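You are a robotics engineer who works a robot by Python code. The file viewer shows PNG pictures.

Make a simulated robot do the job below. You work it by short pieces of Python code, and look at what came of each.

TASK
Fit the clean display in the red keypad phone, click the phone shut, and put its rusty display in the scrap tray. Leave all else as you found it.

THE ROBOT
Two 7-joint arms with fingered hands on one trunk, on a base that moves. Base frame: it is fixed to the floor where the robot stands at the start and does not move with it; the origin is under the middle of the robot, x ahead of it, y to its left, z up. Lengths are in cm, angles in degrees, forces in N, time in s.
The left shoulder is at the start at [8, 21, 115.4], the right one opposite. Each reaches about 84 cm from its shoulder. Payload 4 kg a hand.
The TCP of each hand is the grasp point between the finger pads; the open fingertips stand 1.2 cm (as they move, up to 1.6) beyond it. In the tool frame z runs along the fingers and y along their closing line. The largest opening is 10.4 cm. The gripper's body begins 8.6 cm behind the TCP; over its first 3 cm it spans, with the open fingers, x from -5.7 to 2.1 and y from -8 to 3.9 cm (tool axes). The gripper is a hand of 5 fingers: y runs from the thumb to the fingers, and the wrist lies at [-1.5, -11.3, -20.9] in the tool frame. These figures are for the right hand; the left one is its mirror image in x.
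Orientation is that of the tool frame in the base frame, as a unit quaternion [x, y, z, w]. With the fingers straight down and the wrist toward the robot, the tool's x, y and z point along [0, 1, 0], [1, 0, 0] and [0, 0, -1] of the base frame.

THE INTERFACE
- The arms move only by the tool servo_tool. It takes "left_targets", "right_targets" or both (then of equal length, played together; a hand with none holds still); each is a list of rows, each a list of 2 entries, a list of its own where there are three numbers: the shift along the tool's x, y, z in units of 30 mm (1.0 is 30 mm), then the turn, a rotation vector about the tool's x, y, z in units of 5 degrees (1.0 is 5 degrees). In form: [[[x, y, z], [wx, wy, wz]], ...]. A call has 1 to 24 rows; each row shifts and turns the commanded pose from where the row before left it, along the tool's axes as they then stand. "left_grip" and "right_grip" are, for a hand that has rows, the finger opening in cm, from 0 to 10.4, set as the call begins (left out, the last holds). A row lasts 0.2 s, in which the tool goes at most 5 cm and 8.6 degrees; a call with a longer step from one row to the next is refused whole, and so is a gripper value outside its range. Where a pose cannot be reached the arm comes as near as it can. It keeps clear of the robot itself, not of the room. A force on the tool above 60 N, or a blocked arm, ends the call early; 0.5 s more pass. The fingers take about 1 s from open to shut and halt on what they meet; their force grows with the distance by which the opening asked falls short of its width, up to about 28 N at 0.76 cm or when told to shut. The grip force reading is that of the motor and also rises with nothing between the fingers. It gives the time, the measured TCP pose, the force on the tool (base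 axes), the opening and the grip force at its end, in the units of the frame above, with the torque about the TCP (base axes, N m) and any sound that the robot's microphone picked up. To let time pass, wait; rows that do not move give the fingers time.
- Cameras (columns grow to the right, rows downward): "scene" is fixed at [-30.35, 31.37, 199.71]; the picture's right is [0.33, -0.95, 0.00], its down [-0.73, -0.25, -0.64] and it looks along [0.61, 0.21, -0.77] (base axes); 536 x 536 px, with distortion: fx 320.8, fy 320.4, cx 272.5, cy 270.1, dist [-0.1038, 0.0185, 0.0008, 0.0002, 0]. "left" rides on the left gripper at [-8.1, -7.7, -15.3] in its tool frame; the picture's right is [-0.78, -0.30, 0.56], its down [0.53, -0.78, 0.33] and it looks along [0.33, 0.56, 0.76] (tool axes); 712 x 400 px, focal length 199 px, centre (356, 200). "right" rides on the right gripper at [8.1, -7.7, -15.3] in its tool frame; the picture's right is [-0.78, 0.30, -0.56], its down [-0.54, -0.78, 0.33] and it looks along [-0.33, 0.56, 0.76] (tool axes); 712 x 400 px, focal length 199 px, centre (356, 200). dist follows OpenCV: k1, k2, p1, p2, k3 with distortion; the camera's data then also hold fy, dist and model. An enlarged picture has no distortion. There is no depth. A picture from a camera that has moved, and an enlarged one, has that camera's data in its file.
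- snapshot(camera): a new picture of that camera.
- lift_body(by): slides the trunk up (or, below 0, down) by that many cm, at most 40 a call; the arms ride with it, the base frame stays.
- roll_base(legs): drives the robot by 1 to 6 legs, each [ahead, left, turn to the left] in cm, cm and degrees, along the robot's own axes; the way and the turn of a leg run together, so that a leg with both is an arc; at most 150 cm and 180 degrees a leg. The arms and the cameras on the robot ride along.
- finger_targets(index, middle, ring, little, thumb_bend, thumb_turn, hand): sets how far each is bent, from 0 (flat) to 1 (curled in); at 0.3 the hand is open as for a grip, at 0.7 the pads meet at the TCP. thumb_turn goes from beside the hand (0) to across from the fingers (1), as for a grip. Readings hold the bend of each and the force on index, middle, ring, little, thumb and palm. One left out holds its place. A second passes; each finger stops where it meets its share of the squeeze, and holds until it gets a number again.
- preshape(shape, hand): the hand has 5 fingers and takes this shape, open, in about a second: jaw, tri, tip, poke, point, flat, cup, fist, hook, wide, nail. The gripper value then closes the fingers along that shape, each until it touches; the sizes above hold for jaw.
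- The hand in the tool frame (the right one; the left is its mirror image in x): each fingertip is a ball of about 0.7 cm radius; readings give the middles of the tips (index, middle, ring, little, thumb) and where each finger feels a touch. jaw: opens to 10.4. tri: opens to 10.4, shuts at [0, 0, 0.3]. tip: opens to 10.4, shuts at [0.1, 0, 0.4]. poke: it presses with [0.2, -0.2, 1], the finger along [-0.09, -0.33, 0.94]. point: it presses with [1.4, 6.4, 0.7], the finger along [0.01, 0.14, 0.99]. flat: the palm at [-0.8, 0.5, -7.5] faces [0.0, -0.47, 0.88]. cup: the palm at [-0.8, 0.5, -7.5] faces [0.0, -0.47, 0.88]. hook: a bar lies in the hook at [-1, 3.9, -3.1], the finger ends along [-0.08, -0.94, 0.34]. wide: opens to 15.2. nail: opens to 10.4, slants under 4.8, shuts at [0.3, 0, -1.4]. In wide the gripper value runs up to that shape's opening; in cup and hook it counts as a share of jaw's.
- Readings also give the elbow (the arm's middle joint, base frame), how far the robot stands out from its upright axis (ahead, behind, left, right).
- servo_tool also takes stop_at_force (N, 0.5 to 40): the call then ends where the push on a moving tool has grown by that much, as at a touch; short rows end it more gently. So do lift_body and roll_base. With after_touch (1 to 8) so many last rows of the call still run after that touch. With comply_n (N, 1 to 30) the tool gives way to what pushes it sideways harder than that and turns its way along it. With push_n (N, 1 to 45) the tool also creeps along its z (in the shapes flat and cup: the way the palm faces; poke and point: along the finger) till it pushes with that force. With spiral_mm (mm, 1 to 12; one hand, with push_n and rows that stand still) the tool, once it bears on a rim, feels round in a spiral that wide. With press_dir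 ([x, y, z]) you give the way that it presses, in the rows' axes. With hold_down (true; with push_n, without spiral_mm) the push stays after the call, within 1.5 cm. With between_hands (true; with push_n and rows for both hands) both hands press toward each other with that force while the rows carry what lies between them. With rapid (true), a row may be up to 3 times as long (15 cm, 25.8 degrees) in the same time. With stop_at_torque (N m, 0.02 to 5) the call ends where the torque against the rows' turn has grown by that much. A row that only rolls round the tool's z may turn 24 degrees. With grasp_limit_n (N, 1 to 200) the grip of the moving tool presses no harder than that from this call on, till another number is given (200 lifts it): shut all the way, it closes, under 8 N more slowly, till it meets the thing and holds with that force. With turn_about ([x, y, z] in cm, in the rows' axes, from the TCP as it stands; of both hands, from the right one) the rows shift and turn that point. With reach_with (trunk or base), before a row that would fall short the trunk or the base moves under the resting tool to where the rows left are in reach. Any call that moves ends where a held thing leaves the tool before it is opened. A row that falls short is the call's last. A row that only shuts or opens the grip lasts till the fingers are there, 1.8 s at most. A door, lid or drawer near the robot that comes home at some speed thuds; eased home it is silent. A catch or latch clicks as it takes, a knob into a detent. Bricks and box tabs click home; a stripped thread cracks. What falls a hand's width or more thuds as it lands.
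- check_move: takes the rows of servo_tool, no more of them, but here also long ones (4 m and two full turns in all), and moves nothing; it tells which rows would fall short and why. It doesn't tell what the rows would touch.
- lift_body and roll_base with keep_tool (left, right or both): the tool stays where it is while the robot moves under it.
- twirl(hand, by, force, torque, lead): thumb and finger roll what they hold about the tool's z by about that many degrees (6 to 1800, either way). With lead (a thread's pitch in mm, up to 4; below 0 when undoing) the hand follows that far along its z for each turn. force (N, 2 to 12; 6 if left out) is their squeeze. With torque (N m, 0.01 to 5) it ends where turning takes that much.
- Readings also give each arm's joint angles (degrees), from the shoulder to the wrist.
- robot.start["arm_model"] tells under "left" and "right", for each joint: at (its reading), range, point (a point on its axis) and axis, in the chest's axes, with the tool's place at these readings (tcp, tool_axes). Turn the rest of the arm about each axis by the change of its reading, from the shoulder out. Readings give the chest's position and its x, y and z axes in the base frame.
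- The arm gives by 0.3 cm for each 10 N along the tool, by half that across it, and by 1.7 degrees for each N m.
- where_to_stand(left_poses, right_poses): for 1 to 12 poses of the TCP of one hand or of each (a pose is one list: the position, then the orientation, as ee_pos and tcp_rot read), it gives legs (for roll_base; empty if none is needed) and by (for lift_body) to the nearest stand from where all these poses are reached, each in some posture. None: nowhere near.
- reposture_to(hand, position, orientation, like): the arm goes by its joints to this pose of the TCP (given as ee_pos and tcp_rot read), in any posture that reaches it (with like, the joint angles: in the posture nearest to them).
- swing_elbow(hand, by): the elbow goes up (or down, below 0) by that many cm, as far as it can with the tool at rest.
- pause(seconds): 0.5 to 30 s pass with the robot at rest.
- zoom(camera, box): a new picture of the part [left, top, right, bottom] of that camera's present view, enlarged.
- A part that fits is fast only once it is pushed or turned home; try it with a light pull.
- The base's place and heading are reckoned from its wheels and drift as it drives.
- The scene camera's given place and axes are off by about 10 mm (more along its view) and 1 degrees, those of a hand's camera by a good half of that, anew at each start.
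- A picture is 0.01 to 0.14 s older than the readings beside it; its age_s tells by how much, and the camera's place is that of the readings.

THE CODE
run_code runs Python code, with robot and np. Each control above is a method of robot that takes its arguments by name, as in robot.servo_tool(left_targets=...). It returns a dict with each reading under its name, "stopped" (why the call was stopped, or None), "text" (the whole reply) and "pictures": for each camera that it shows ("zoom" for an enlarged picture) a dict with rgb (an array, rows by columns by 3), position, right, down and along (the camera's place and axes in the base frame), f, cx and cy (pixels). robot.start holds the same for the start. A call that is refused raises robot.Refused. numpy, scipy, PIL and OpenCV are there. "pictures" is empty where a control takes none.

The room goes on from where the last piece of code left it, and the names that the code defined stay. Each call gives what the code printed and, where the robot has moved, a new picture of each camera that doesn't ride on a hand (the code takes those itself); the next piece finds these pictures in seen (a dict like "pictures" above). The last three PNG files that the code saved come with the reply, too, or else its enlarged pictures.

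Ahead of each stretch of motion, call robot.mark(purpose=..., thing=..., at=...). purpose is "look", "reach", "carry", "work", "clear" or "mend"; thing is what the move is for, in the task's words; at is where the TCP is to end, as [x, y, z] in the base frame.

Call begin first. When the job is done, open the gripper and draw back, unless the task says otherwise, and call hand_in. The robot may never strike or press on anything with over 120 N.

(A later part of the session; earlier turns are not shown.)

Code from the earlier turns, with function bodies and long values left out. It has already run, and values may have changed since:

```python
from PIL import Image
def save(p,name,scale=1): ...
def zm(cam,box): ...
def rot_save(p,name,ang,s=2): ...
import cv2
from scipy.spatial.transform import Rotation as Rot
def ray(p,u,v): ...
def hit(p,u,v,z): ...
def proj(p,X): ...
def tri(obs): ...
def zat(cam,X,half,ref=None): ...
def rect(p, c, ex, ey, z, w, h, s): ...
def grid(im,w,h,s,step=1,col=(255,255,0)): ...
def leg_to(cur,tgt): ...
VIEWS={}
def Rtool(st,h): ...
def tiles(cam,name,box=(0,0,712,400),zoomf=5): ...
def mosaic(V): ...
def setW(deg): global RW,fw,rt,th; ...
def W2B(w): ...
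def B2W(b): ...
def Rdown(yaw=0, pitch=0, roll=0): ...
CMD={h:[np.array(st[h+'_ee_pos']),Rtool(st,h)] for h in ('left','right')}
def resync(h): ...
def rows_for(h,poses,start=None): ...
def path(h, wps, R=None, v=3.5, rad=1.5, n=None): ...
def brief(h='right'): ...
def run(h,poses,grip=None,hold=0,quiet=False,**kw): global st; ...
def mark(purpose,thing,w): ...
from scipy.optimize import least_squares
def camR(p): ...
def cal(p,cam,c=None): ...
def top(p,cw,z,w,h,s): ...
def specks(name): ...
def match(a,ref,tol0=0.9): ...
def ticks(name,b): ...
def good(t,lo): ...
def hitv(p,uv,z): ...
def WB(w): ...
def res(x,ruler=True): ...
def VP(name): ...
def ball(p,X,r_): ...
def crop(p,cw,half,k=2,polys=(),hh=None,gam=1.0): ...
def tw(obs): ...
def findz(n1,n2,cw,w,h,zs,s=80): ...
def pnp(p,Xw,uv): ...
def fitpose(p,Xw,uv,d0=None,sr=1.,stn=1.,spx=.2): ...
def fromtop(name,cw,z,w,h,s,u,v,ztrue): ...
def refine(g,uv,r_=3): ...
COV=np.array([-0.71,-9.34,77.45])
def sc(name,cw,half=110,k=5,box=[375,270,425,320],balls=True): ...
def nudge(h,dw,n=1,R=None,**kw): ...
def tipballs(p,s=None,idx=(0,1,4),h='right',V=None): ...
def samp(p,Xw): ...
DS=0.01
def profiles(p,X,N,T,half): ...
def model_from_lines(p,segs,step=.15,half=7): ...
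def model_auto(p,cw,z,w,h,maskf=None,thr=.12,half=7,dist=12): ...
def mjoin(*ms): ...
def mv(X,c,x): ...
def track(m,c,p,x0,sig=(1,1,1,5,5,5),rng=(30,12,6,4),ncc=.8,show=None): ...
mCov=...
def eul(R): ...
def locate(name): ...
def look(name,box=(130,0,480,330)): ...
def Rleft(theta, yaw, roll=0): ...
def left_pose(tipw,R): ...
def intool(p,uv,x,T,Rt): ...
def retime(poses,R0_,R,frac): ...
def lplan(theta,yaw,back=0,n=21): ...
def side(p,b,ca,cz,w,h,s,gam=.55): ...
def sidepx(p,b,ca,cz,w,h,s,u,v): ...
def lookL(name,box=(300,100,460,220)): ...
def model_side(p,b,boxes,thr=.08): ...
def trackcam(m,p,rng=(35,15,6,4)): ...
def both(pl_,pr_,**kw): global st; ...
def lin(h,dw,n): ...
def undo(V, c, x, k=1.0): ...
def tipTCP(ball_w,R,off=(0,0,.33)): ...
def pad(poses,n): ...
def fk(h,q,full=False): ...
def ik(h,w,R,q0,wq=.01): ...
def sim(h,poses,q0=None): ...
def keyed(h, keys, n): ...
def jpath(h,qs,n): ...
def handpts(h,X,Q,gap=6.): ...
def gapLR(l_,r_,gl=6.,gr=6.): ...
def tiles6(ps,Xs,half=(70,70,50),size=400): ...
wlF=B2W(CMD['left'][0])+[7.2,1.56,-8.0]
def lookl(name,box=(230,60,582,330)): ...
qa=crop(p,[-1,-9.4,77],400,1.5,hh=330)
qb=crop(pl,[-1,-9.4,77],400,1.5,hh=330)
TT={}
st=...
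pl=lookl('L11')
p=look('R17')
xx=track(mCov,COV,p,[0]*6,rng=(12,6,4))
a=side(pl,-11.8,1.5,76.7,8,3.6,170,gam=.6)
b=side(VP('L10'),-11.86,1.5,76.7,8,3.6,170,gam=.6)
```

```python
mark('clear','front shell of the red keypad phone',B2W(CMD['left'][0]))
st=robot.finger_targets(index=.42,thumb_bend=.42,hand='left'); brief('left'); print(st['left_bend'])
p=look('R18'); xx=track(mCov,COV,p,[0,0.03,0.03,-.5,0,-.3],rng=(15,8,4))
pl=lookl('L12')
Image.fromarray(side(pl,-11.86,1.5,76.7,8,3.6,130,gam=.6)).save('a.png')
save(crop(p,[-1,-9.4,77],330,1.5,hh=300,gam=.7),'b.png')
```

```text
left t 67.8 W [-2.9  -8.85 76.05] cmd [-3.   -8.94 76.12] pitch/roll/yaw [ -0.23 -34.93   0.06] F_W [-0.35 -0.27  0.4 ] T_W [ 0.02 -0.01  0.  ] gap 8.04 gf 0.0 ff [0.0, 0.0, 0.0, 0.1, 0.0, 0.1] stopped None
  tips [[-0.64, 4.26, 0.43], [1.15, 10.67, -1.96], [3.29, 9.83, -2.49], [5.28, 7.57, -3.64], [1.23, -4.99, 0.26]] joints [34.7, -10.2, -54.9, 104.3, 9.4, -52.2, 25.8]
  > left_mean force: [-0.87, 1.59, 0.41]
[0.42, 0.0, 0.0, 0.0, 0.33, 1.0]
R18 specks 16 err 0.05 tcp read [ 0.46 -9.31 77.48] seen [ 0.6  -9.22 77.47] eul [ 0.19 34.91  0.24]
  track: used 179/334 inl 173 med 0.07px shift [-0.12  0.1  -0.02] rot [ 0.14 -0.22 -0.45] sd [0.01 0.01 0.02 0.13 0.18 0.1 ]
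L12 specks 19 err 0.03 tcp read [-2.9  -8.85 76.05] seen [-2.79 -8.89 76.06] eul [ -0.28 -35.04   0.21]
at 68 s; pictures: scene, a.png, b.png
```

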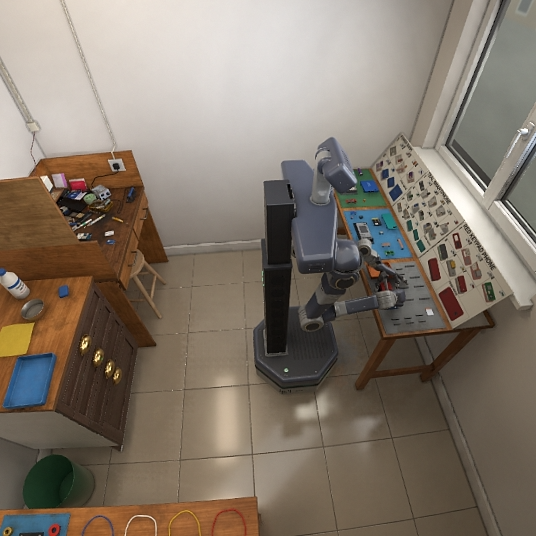

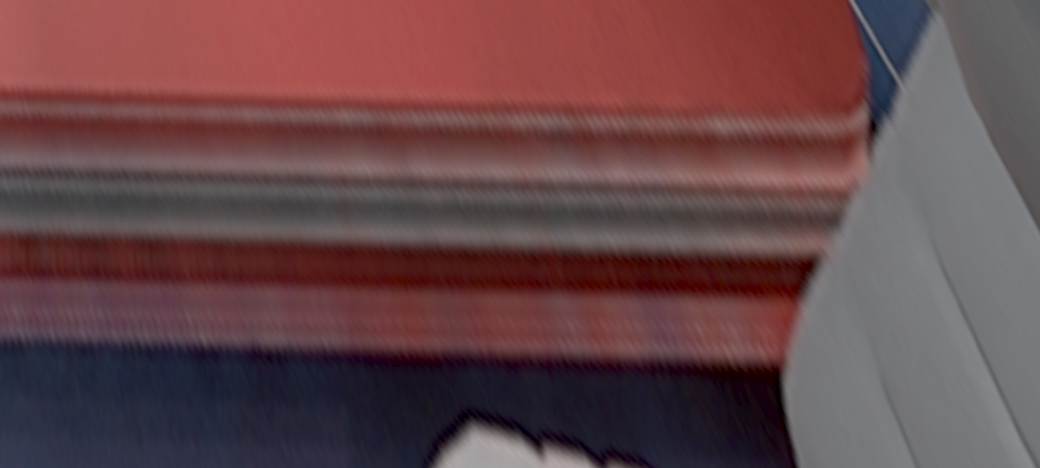

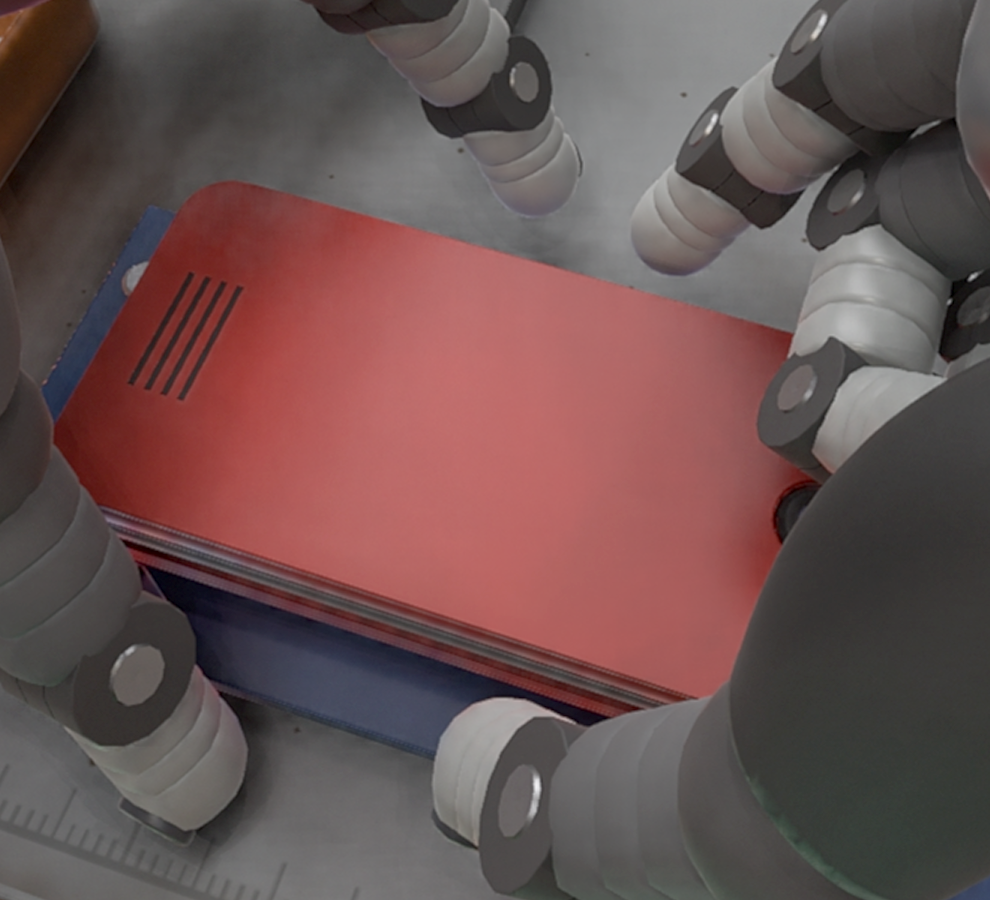

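```python
mark('work','back cover of the red keypad phone',B2W(CMD['right'][0])+[0,0,1.3])
nudge('right',[0,0.03,.12],grip=0,hold=4,grasp_limit_n=8)
nudge('right',[0,0,1.2],n=4,stop_at_force=8)
p=look('R19'); xx=track(mCov,COV,p,[-.12,.1,1.2,0,0,-.4],rng=(20,12,6,4),show='b.png')
pl=lookl('L13'); save(crop(pl,[0,-9.4,77.5],330,1.6,hh=280,gam=.7),'a.png')
```

```text
right t 69.2 W [ 0.54 -9.21 77.57] cmd [ 0.66 -9.22 77.69] pitch/roll/yaw [ 0.05 34.96  0.23] F_W [ 0.3   0.63 -0.1 ] T_W [-0.    0.01  0.01] gap 4.41 gf 8.0 ff [6.8, 0.1, 0.0, 0.0, 6.7, 0.0] stopped None
  tips [[0.0, 2.81, 0.39], [-0.89, -0.31, -4.99], [-2.5, -0.75, -5.94], [-3.56, -0.8, -6.52], [-0.02, -3.14, 0.33]] joints [-0.5, -11.3, -1.0, 111.8, 30.4, -61.1, 7.7]
  > right_mean force: [-0.06, 0.16, -0.34]
  > right_touch: [[0.01, 2.28, 0.43], -, -, -, [0.0, -2.68, 0.23]]
  > right joints allow a turn about the tool's z of: [80.0, -200.0]
right t 70.3 W [ 0.61 -9.32 78.83] cmd [ 0.66 -9.22 78.89] pitch/roll/yaw [ 0.05 34.96  0.23] F_W [-0.09 -0.18 -0.3 ] T_W [-0.01 -0.05  0.05] gap 4.36 gf 7.8 ff [7.7, 0.1, 0.0, 0.1, 7.8, 0.0] stopped None
  tips [[0.0, 2.81, 0.39], [-0.88, -0.19, -5.76], [-2.49, -0.54, -6.58], [-3.69, -0.54, -6.98], [-0.02, -3.14, 0.33]] joints [-0.4, -10.8, -1.0, 113.9, 29.7, -63.3, 9.2]
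  > right_touch: [[-0.02, 2.25, 0.4], -, -, -, [0.01, -2.77, 0.27]]
  > right joints allow a turn about the tool's z of: [80.0, -200.0]
R19 specks 17 err 0.05 tcp read [ 0.61 -9.32 78.83] seen [ 0.64 -9.31 78.85] eul [ 0.2  34.91  0.21]
  track: used 160/334 inl 148 med 0.26px shift [-0.08 -0.25  1.4 ] rot [-2.77 -4.76  0.91] sd [0.01 0.01 0.03 0.15 0.23 0.14]
L13 specks 19 err 0.04 tcp read [-2.9  -8.86 76.05] seen [-2.79 -8.9  76.07] eul [ -0.27 -35.04   0.21]
at 70 s; pictures: scene, b.png, a.png
```

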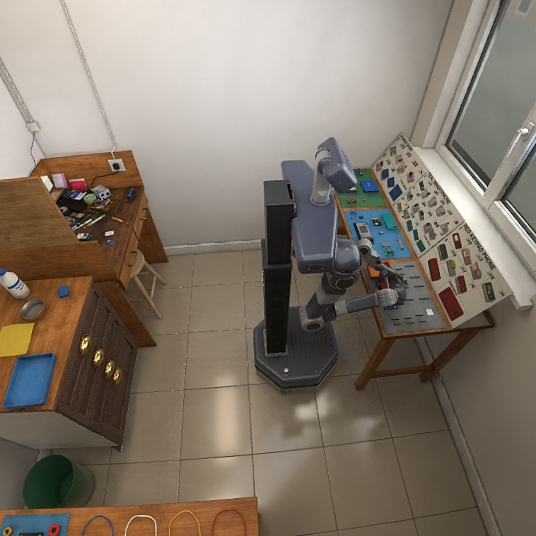

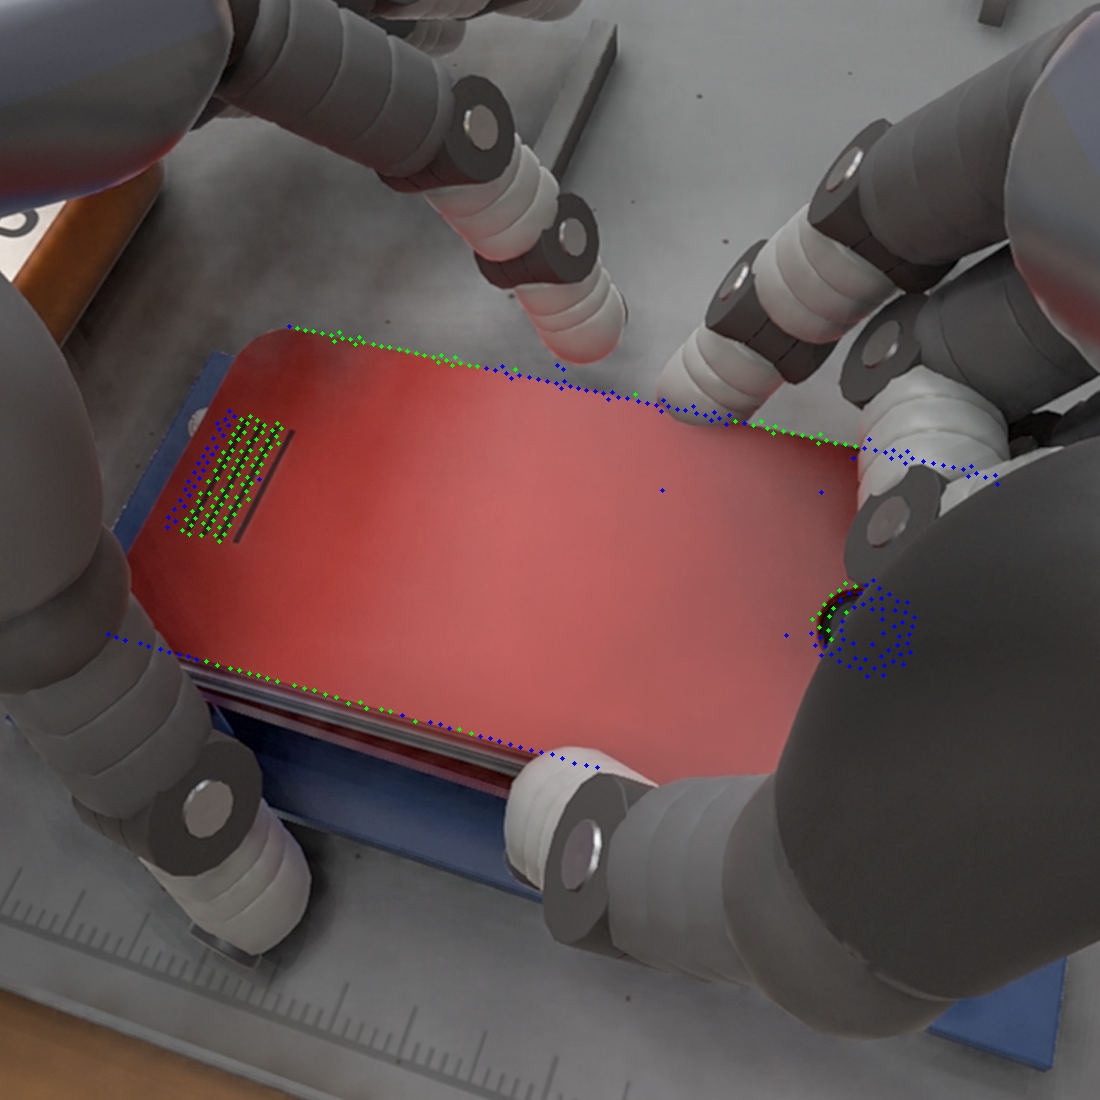

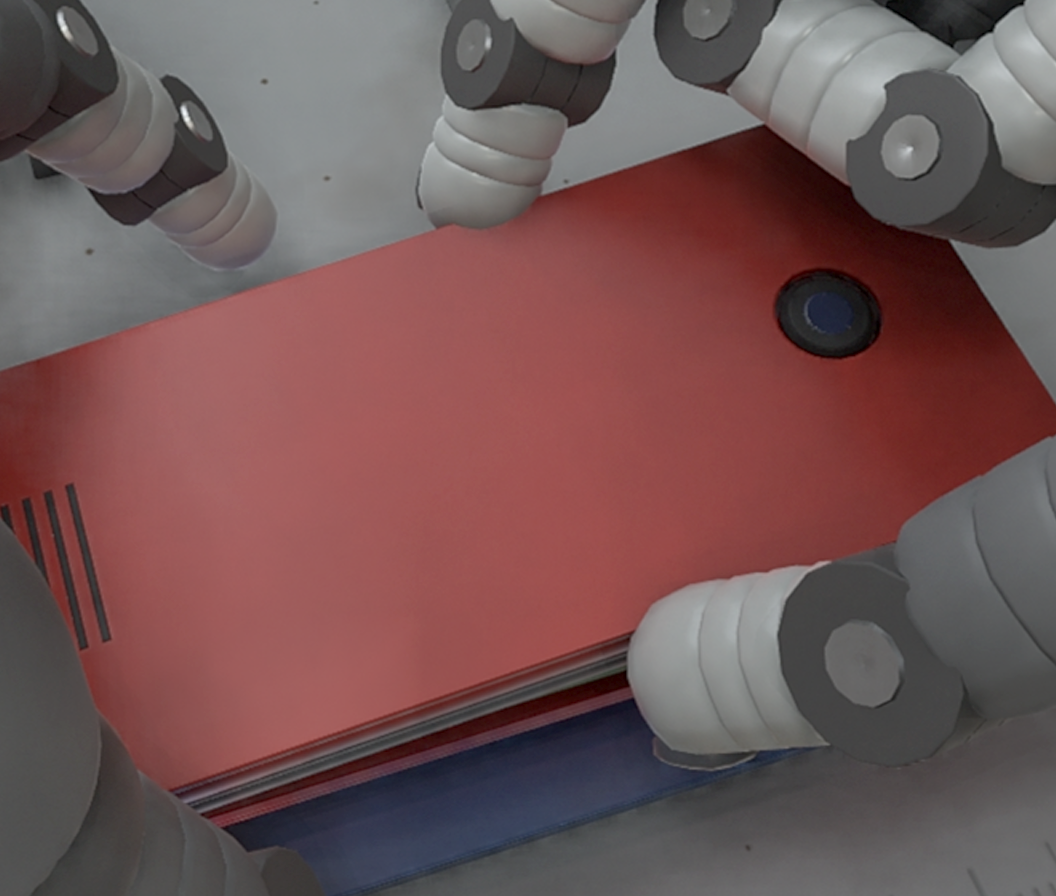

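```python
xx=track(mCov,COV,VP('R19'),[.1,-.15,1.15,0,-5,0.5],rng=(12,6,4))
xl=track(mCov,COV,VP('L13'),xx,rng=(12,6,4))
wLs=np.array([-15,-9,85.])
mark('carry','back cover with the inner frame',[1.2,-9.2,81])
RR2=Rdown(roll=39)
pl_=path('left',[B2W(CMD['left'][0])+[-2.2,0,3.4],wLs],rad=3,n=8)
pr_=[(CMD['right'][0],CMD['right'][1])]*2+path('right',[[1.2,-9.2,81]],RR2,n=6)
st=robot.servo_tool(right_targets=[[[0,0,0],[0,0,0]]],right_grip=0,grasp_limit_n=18)
both(pl_,pr_)
p=look('R20',box=(130,60,500,330)); xx=track(mCov,COV,p,xx+[.6,0.1,2.3,0,3,0],rng=(35,20,12,6,4),show='b.png')
pl=lookl('L14',box=(300,100,620,330)); save(crop(pl,[0,-9.4,78],330,2,hh=240,gam=.7),'a.png')
```

```text
track: used 188/334 inl 184 med 0.08px shift [-0.07 -0.13  1.07] rot [ 0.04 -6.49  0.01] sd [0.01 0.01 0.02 0.12 0.16 0.09]
  track: used 184/334 inl 182 med 0.12px shift [-0.07 -0.12  1.06] rot [ 0.33 -6.61  0.01] sd [0.   0.   0.01 0.12 0.15 0.07]
left t 73.0 W [-15.06  -9.01  85.01] cmd [-15.  -9.  85.] pitch/roll/yaw [ -0.21 -35.19   0.19] F_W [-0.22 -0.    0.7 ] T_W [ 0.02  0.02 -0.02] gap 8.06 gf 0.1 ff [0.0, 0.1, 0.1, 0.1, 0.1, 0.0] stopped None
  tips [[-0.64, 4.26, 0.43], [1.15, 10.67, -1.96], [3.29, 9.83, -2.49], [5.28, 7.57, -3.64], [1.19, -5.11, 0.32]] joints [41.7, -5.6, -37.8, 121.8, 27.8, -79.0, 11.4]
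  > left joints allow a turn about the tool's z of: [210.0, -60.0]
  > right joints allow a turn about the tool's z of: [70.0, -200.0]
right t 73.0 W [ 1.11 -9.16 80.89] cmd [ 1.2 -9.2 81. ] pitch/roll/yaw [-0.1  38.97  0.01] F_W [-0.27 -0.09  0.  ] T_W [0.04 0.01 0.  ] gap 4.1 gf 18.0 ff [17.5, 0.0, 0.0, 0.2, 17.6, 0.0] stopped None
  tips [[0.1, 2.7, 0.38], [-0.88, -0.19, -5.76], [-2.49, -0.54, -6.58], [-3.78, -0.53, -6.96], [0.06, -3.04, 0.31]] joints [1.3, -9.6, 1.4, 115.3, 35.5, -67.3, 8.2]
  > right_touch: [[0.1, 2.38, 0.41], -, -, -, [0.13, -2.56, 0.28]]
  > left joints allow a turn about the tool's z of: [210.0, -60.0]
  > right joints allow a turn about the tool's z of: [70.0, -200.0]
R20 specks 18 err 0.04 tcp read [ 1.11 -9.16 80.89] seen [ 1.19 -9.16 80.94] eul [-0.03 38.93  0.05]
  track: used 192/334 inl 180 med 0.23px shift [0.38 0.12 3.03] rot [ 2.54 -4.75 -0.95] sd [0.01 0.01 0.03 0.2  0.23 0.13]
L14 specks 37 err 0.05 tcp read [-15.06  -9.01  85.01] seen [-14.96  -9.13  85.01] eul [ -0.23 -35.1    0.21]
at 73 s; pictures: scene, b.png, a.png
```

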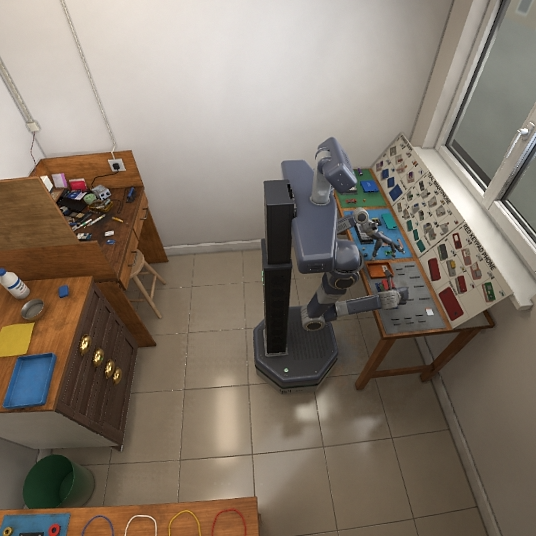

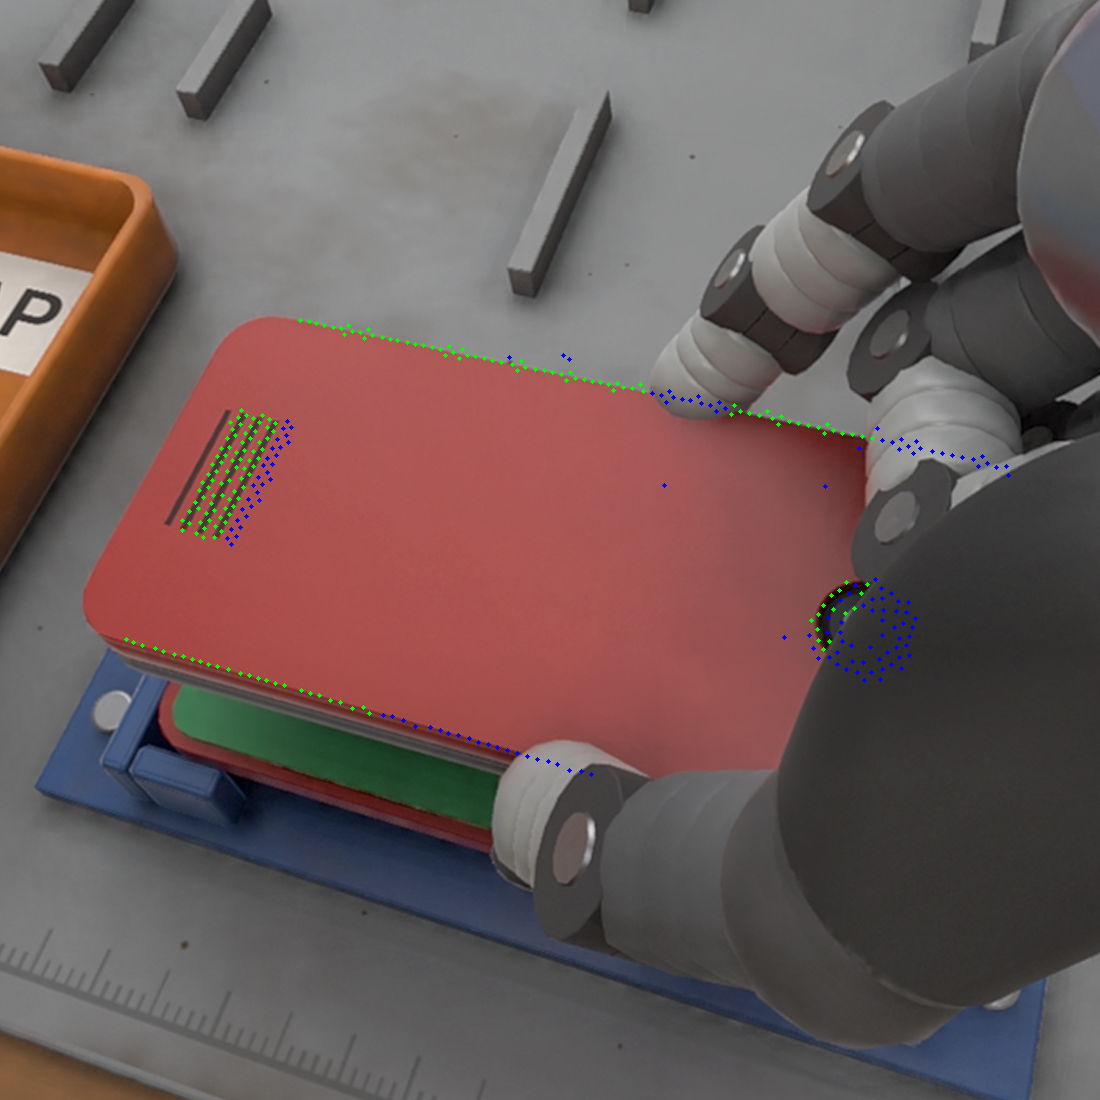

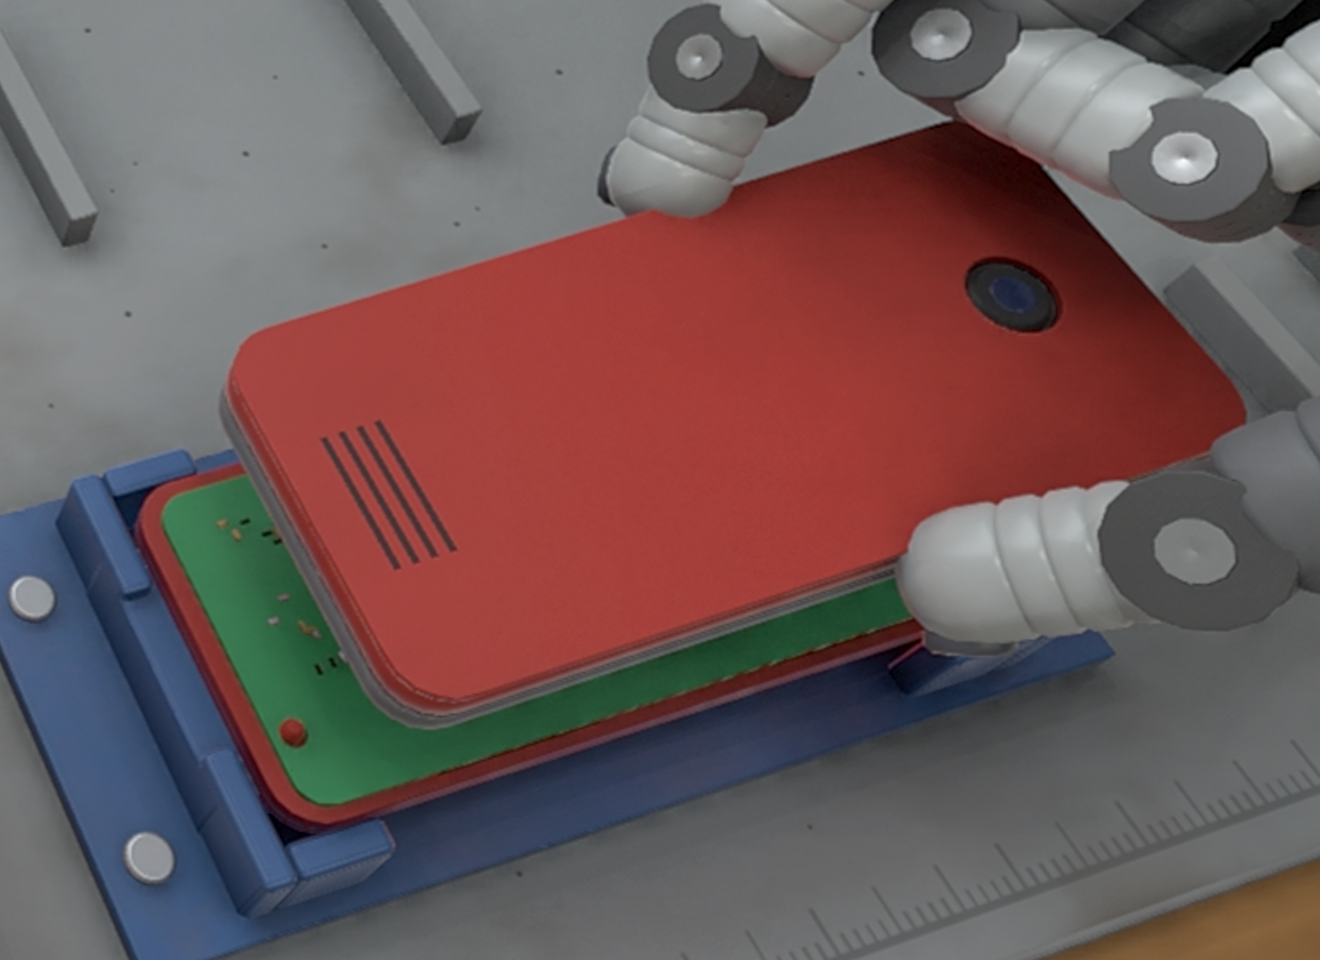

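```python
xl=track(mCov,COV,VP('L14'),[.3,.0,3.1,0,-3,0],rng=(15,8,6,4),show='b.png')
xx=track(mCov,COV,VP('R20'),xl,rng=(8,6,4))
zr,cc=findz('R1','R2',(-4.1,11.6),1.2,1.2,np.arange(74.7,75.5,.01)); print('rail',zr,cc)
zr2,cc=findz('R1','L14',(3.3,11.6),1.2,1.2,np.arange(74.7,75.5,.01)); print('rail',zr2,cc)
Image.fromarray(grid(top(VP('R1'),(0,5),75.07,36,18,42),36,18,42)).save('a.png')
```

```text
track: used 226/334 inl 221 med 0.14px shift [ 0.05 -0.04  3.52] rot [-1.95 -4.41 -0.75] sd [0.02 0.01 0.03 0.25 0.14 0.05]
  track: used 151/334 inl 148 med 0.09px shift [-0.1   0.02  3.3 ] rot [-0.4  -2.92 -0.07] sd [0.04 0.02 0.05 0.47 0.45 0.25]
rail 75.40000000000036 0.48570635751943925
rail 75.44000000000038 0.5125379919036247
at 73 s; pictures: b.png, a.png
```

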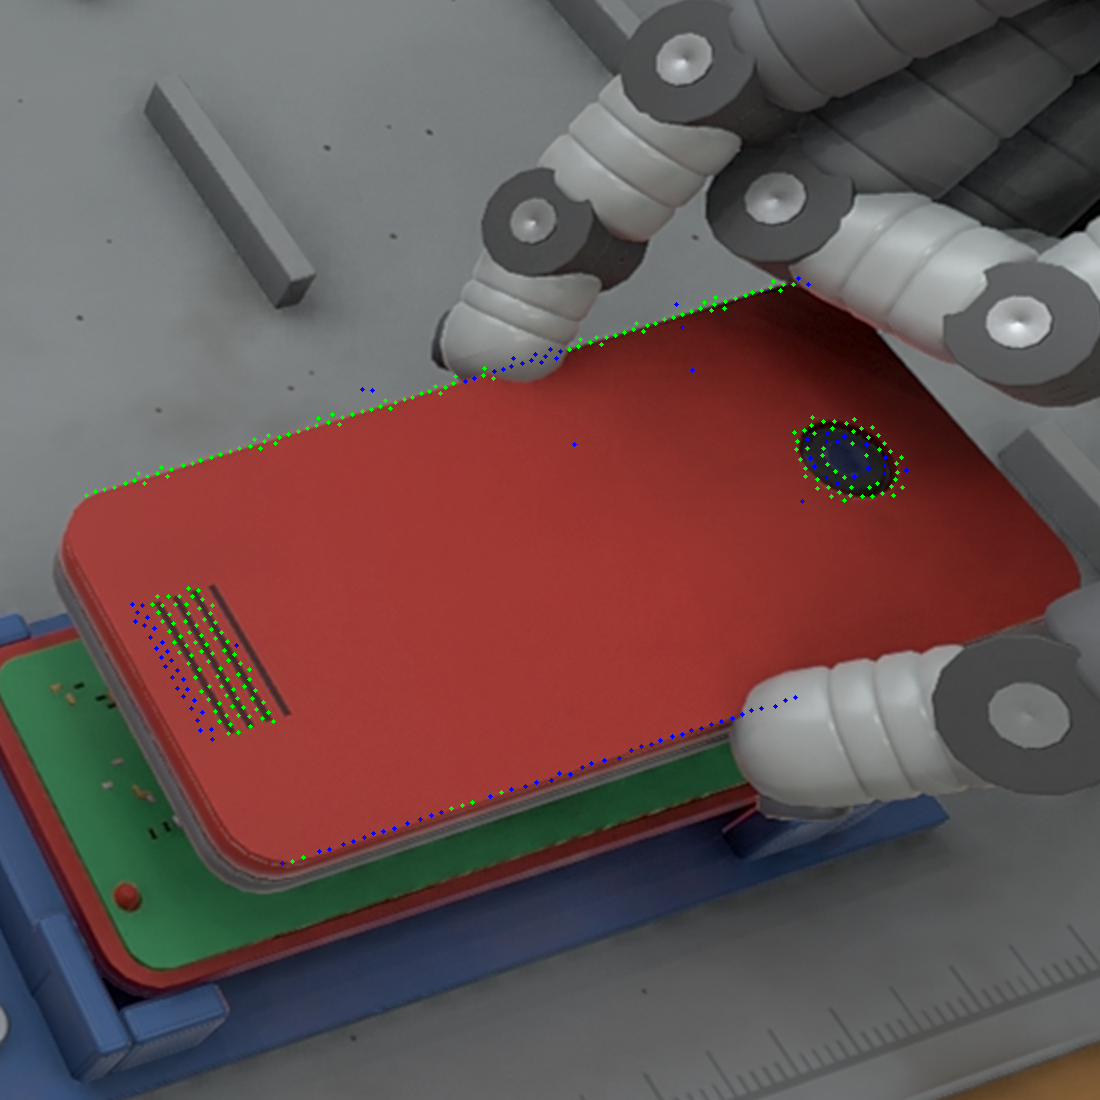

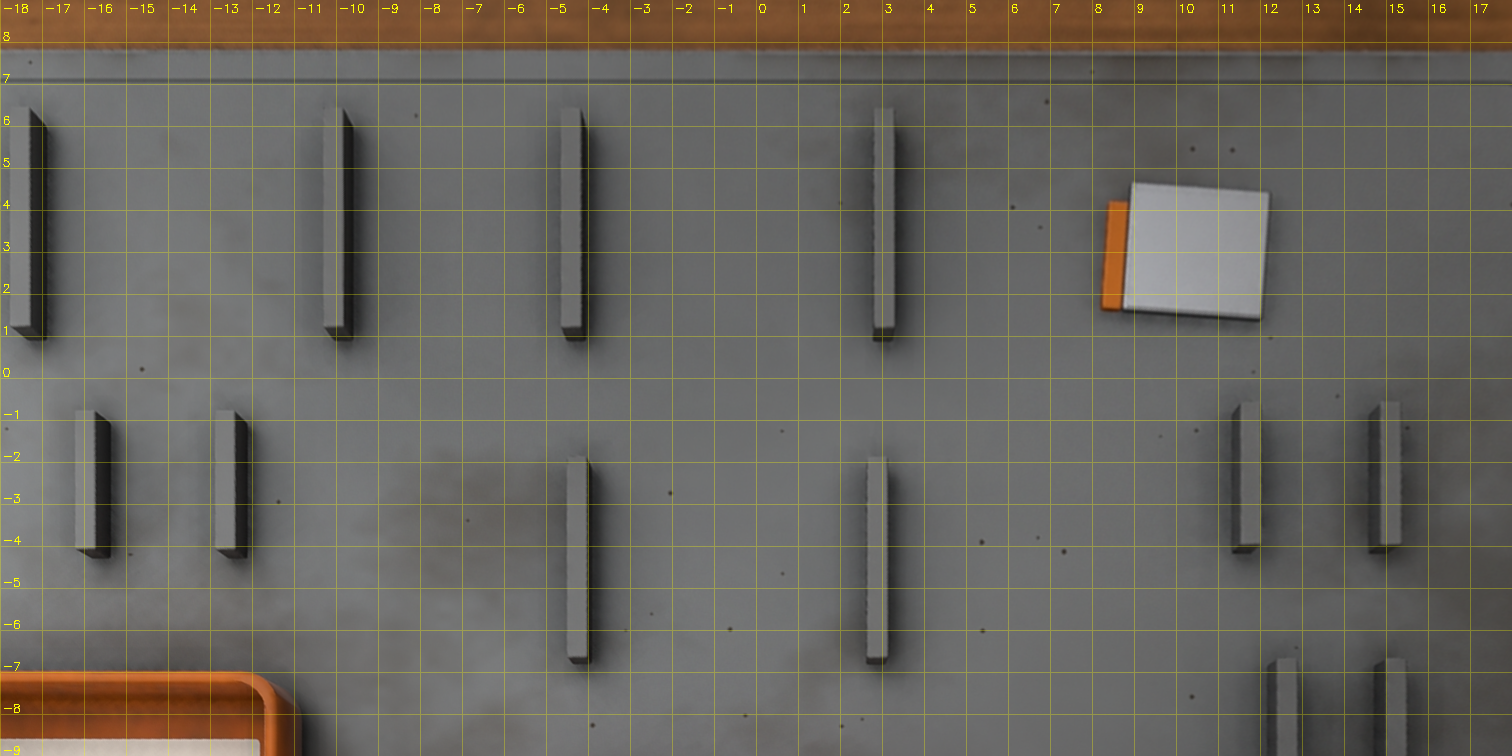

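```python
def _meas(m,A,c,p,x,r_,ncc):
    h=m['half']; Rm=Rot.from_rotvec(x[3:],degrees=True).as_matrix(); X=mv(m['X'],c,x);N=m['N']@Rm.T;T=m['T']@Rm.T
    Q=profiles(p,X,N,T,h+r_); sc_=[]
    for k in range(2*r_+1):
        B=Q[:,k:k+2*h+1].reshape(len(X),-1); sc_.append((A*B).sum(1)/(np.linalg.norm(B,axis=1)+.04))
    sc_=np.array(sc_).T; k=(sc_-0.15*((np.arange(2*r_+1)-r_)/r_)**2).argmax(1); kk=np.clip(k,1,2*r_-1); I=np.arange(len(X))
    y0,y1,y2=sc_[I,kk-1],sc_[I,kk],sc_[I,kk+1]; den=y0-2*y1+y2; d=(kk-r_+np.clip(.5*(y0-y2)/np.where(den<-1e-6,den,-1),-1,1))*DS
    ok=(y1>ncc)&(k==kk); Y=(X+N*d[:,None])[ok]
    if ok.sum()==0: return ok,np.zeros((0,2)),np.zeros((0,2))
    uv=proj(p,WB(Y)); t=proj(p,WB(Y+T[ok]*.05))-uv; n=np.c_[t[:,1],-t[:,0]]; n/=np.linalg.norm(n,axis=1,keepdims=True); return ok,uv,n
def track2(m,c,ps,x0,sig=(1,1,1,5,5,5),rng=(20,10,6,4),ncc=.8,show=None,starts=((0,0,0),)):
    c=np.array(c,float); A=m['P'].reshape(len(m['X']),-1); A=A/np.linalg.norm(A,axis=1,keepdims=True); x0=np.array(x0,float); best=None
    for s_ in starts:
        x=x0+np.r_[s_,np.zeros(6-len(s_))]
        for r_ in rng:
            M=[_meas(m,A,c,p,x,r_,ncc) for p in ps]
            f=lambda x:np.concatenate([((proj(p,WB(mv(m['X'][ok],c,x)))-uv)*n).sum(1)/max(.5,r_/8) for p,(ok,uv,n) in zip(ps,M) if ok.any()]+[(x-x0)/np.array(sig)])
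            so=least_squares(f,x,loss='cauchy'); x=so.x
        e=np.abs(so.fun[:-6])*.5; sc_=np.exp(-(e/.6)**2).sum()
        if best is None or sc_>best[0]: best=(sc_,x,M,e,np.sqrt(np.diag(np.linalg.inv(so.jac.T@so.jac))))
    sc_,x,M,e,sd=best
    print('  track2: used',[int(k[0].sum()) for k in M],'of',len(A),'med %.2fpx'%np.median(e),'shift',x[:3],'rot',x[3:],'sd',sd)
    if show:
        ims=[]
        for p,(ok,_,_) in zip(ps,M):
            uv=proj(p,WB(mv(m['X'],c,x))); half=int(max(np.ptp(uv[:,0]),np.ptp(uv[:,1]))/2+50); S=750 if len(ps)>1 else 950; q=crop(p,c+x[:3],half,S/2/half,gam=.75); im=q['rgb'].copy()
            for u,o in zip(proj(q,WB(mv(m['X'],c,x))),ok): cv2.circle(im,(int(u[0]),int(u[1])),1,(0,255,0) if o else (0,0,255),-1)
            ims.append(cv2.resize(im,(S,S)))
        Image.fromarray(np.hstack(ims)).save(show)
    return x
G3=((0,0,0),(.25,0,0),(-.25,0,0))
xx=track2(mCov,COV,[VP('R20'),VP('L14')],[.3,.0,3.15,0,-3,0],starts=G3,show='b.png')
ims=[grid(top(VP(n),(-.6,8.8),75.07,10,7,50),10,7,50) for n in ('R1','R2','L14')]
Image.fromarray(np.hstack(ims)).save('a.png')
```

```text
track2: used [177, 257] of 334 med 0.28px shift [0.48 0.09 3.12] rot [ 0.89 -3.59 -0.31] sd [0.   0.   0.   0.1  0.04 0.03]
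at 73 s; pictures: b.png, a.png
```

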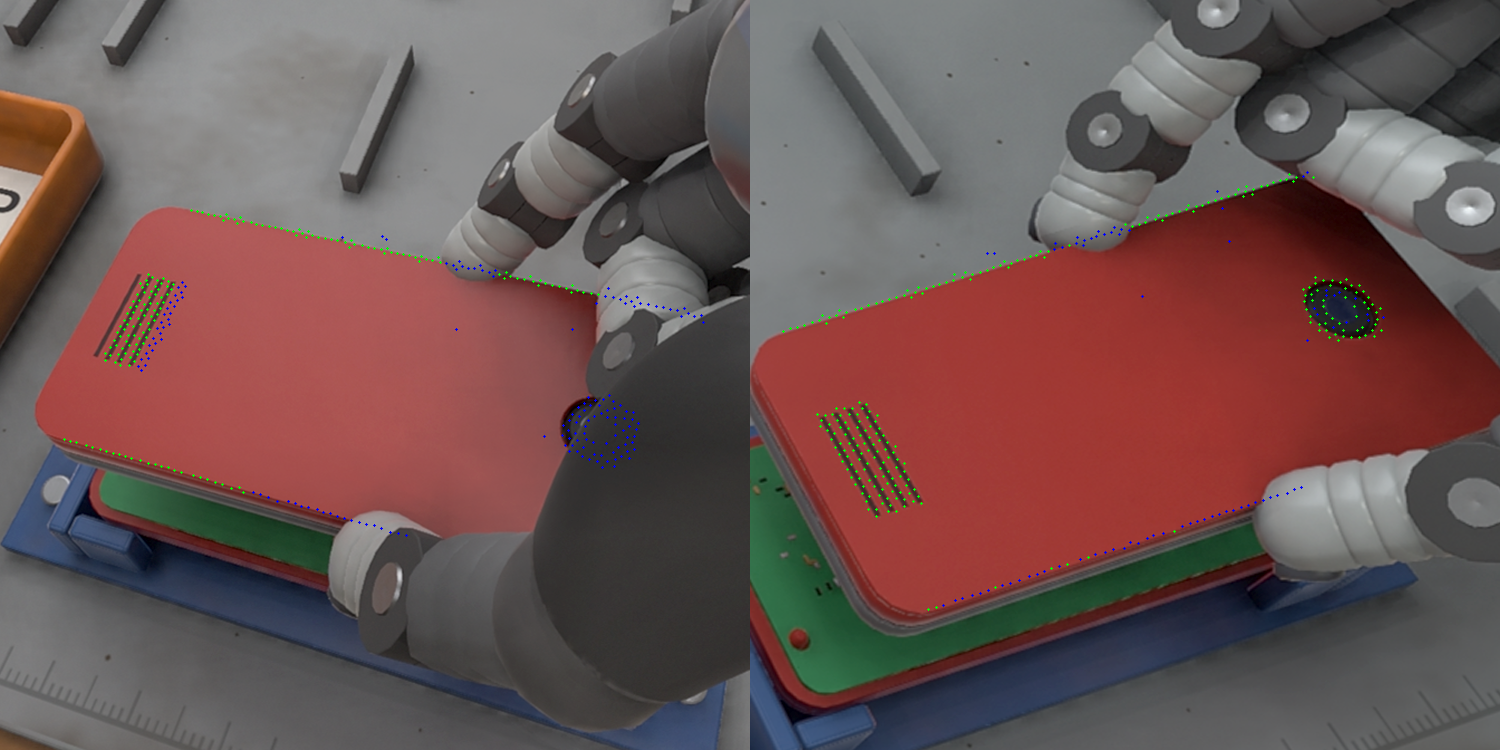

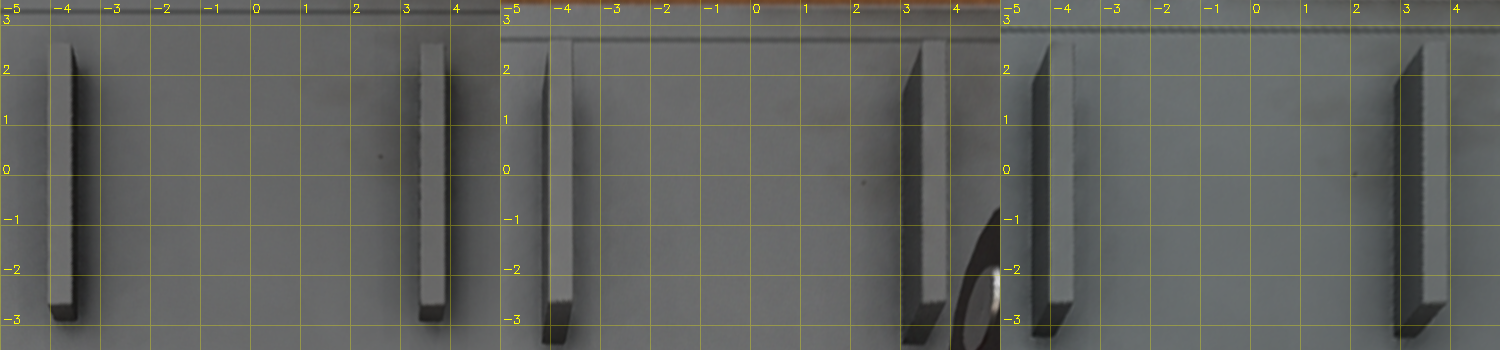

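```python
def carry_x(V0,x,c,w1,R1):
    # part pose after the hand went from view V0 to (w1,R1)
    D=RW.T@R1@V0['R'].T@RW; c=np.array(c,float); Rm=D@Rot.from_rotvec(x[3:],degrees=True).as_matrix()
    return np.r_[D@(c+x[:3]-V0['tcp'])+w1-c,Rot.from_matrix(Rm).as_rotvec(degrees=True)]
def hand_for(V,x,c,xt):
    # TCP pose that puts the part (now at x) at xt
    c=np.array(c,float); D=Rot.from_rotvec(xt[3:],degrees=True).as_matrix()@Rot.from_rotvec(x[3:],degrees=True).as_matrix().T
    return D@(V['tcp']-c-x[:3])+c+np.array(xt[:3]),RW@D@RW.T@V['R']
x19=np.array([-.07,-.125,1.065,.15,-6.55,0]); xp=carry_x(VIEWS['R19'],x19,COV,VIEWS['R20']['tcp'],VIEWS['R20']['R']); print(xp)
xx=track2(mCov,COV,[VP('R20'),VP('L14')],xp,rng=(10,6,4),starts=((0,0,0),(-.15,0,0),(-.1,0,.1),(-.25,0,0)))
RAILB=np.array([-0.67,8.82,75.12])
xt=np.r_[RAILB[:2]-COV[:2],75.12-76.38,0,0,0]
wB,RB=hand_for(VIEWS['R20'],xx,COV,xt); print(wB,eul(RB))
poses=path('right',[wB+[0,-3,5],wB+[0,0,1.3]],RB,rad=4,v=3.2)
c=robot.check_move(right_targets=rows_for('right',poses)); print(c['text'].split('\n')[0])
print([B2W(q_).round(1) for q_,_ in poses])
```

```text
[ 0.46  0.02  3.26 -0.04 -2.53 -0.02]
  track2: used [222, 256] of 334 med 0.06px shift [0.37 0.03 3.29] rot [-0.22 -2.92 -0.07] sd [0.   0.   0.   0.06 0.03 0.02]
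[ 0.87  8.96 76.32] [ 0.27 41.85  0.32]
every row is in reach
[array([ 1.2, -7.6, 81. ]), array([ 1.1, -5.3, 81.1]), array([ 1.1, -2.5, 81.1]), array([ 1. ,  0.5, 81.2]), array([ 0.9,  3.6, 81.1]), array([ 0.9,  6.2, 80.3]), array([ 0.9,  8. , 78.8]), array([ 0.9,  9. , 77.6])]
at 73 s; pictures: scene
```

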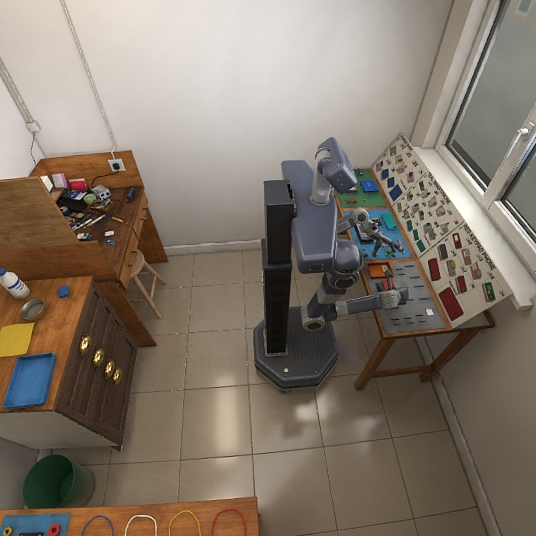

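```python
mark('carry','back cover with the inner frame',wB)
run('right',path('right',[wB+[0,-3,5],wB+[0,0,1.2]],RB,rad=4,n=11))
p=look('R21',box=(130,60,500,400)); pl=lookl('L15',box=(300,60,620,330))
xp=carry_x(VIEWS['R20'],xx,COV,VIEWS['R21']['tcp'],VIEWS['R21']['R']); print(xp,xt)
xx=track2(mCov,COV,[p,pl],xp,rng=(10,6,4),starts=((0,0,0),(-.12,0,0),(.12,0,0)),show='b.png')
Image.fromarray(grid(top(pl,COV[:2],76.55,14,8,100),14,8,100)).save('a.png')
```

```text
right t 75.7 W [ 0.88  8.88 77.55] cmd [ 0.87  8.96 77.52] pitch/roll/yaw [ 0.7  41.58  0.53] F_W [ 0.41 -0.31  0.1 ] T_W [ 0.02  0.   -0.04] gap 4.09 gf 18.0 ff [17.6, 0.0, 0.0, 0.1, 17.7, 0.1] stopped None
  tips [[0.1, 2.7, 0.38], [-0.88, -0.19, -5.76], [-2.49, -0.54, -6.58], [-3.78, -0.53, -6.96], [0.06, -3.04, 0.31]] joints [1.1, 22.5, 1.5, 73.8, 40.1, -59.1, 2.0]
  > right_touch: [[0.16, 2.35, 0.37], -, -, -, [0.08, -2.63, 0.27]]
  > right joints allow a turn about the tool's z of: [130.0, -80.0]
R21 specks 20 err 0.05 tcp read [ 0.88  8.88 77.55] seen [ 0.91  9.03 77.67] eul [ 0.64 41.62  0.51]
L15 specks 38 err 0.04 tcp read [-15.    -9.02  84.98] seen [-14.91  -9.12  84.98] eul [ -0.28 -35.07   0.21]
[ 0.08 18.23  0.09  0.27 -0.23 -0.05] [ 0.04 18.16 -1.26  0.    0.    0.  ]
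  track2: used [182, 160] of 334 med 0.11px shift [ 0.07 18.23  0.05] rot [ 0.4  -1.59 -0.02] sd [0.   0.   0.   0.11 0.05 0.05]
at 76 s; pictures: scene, b.png, a.png
```

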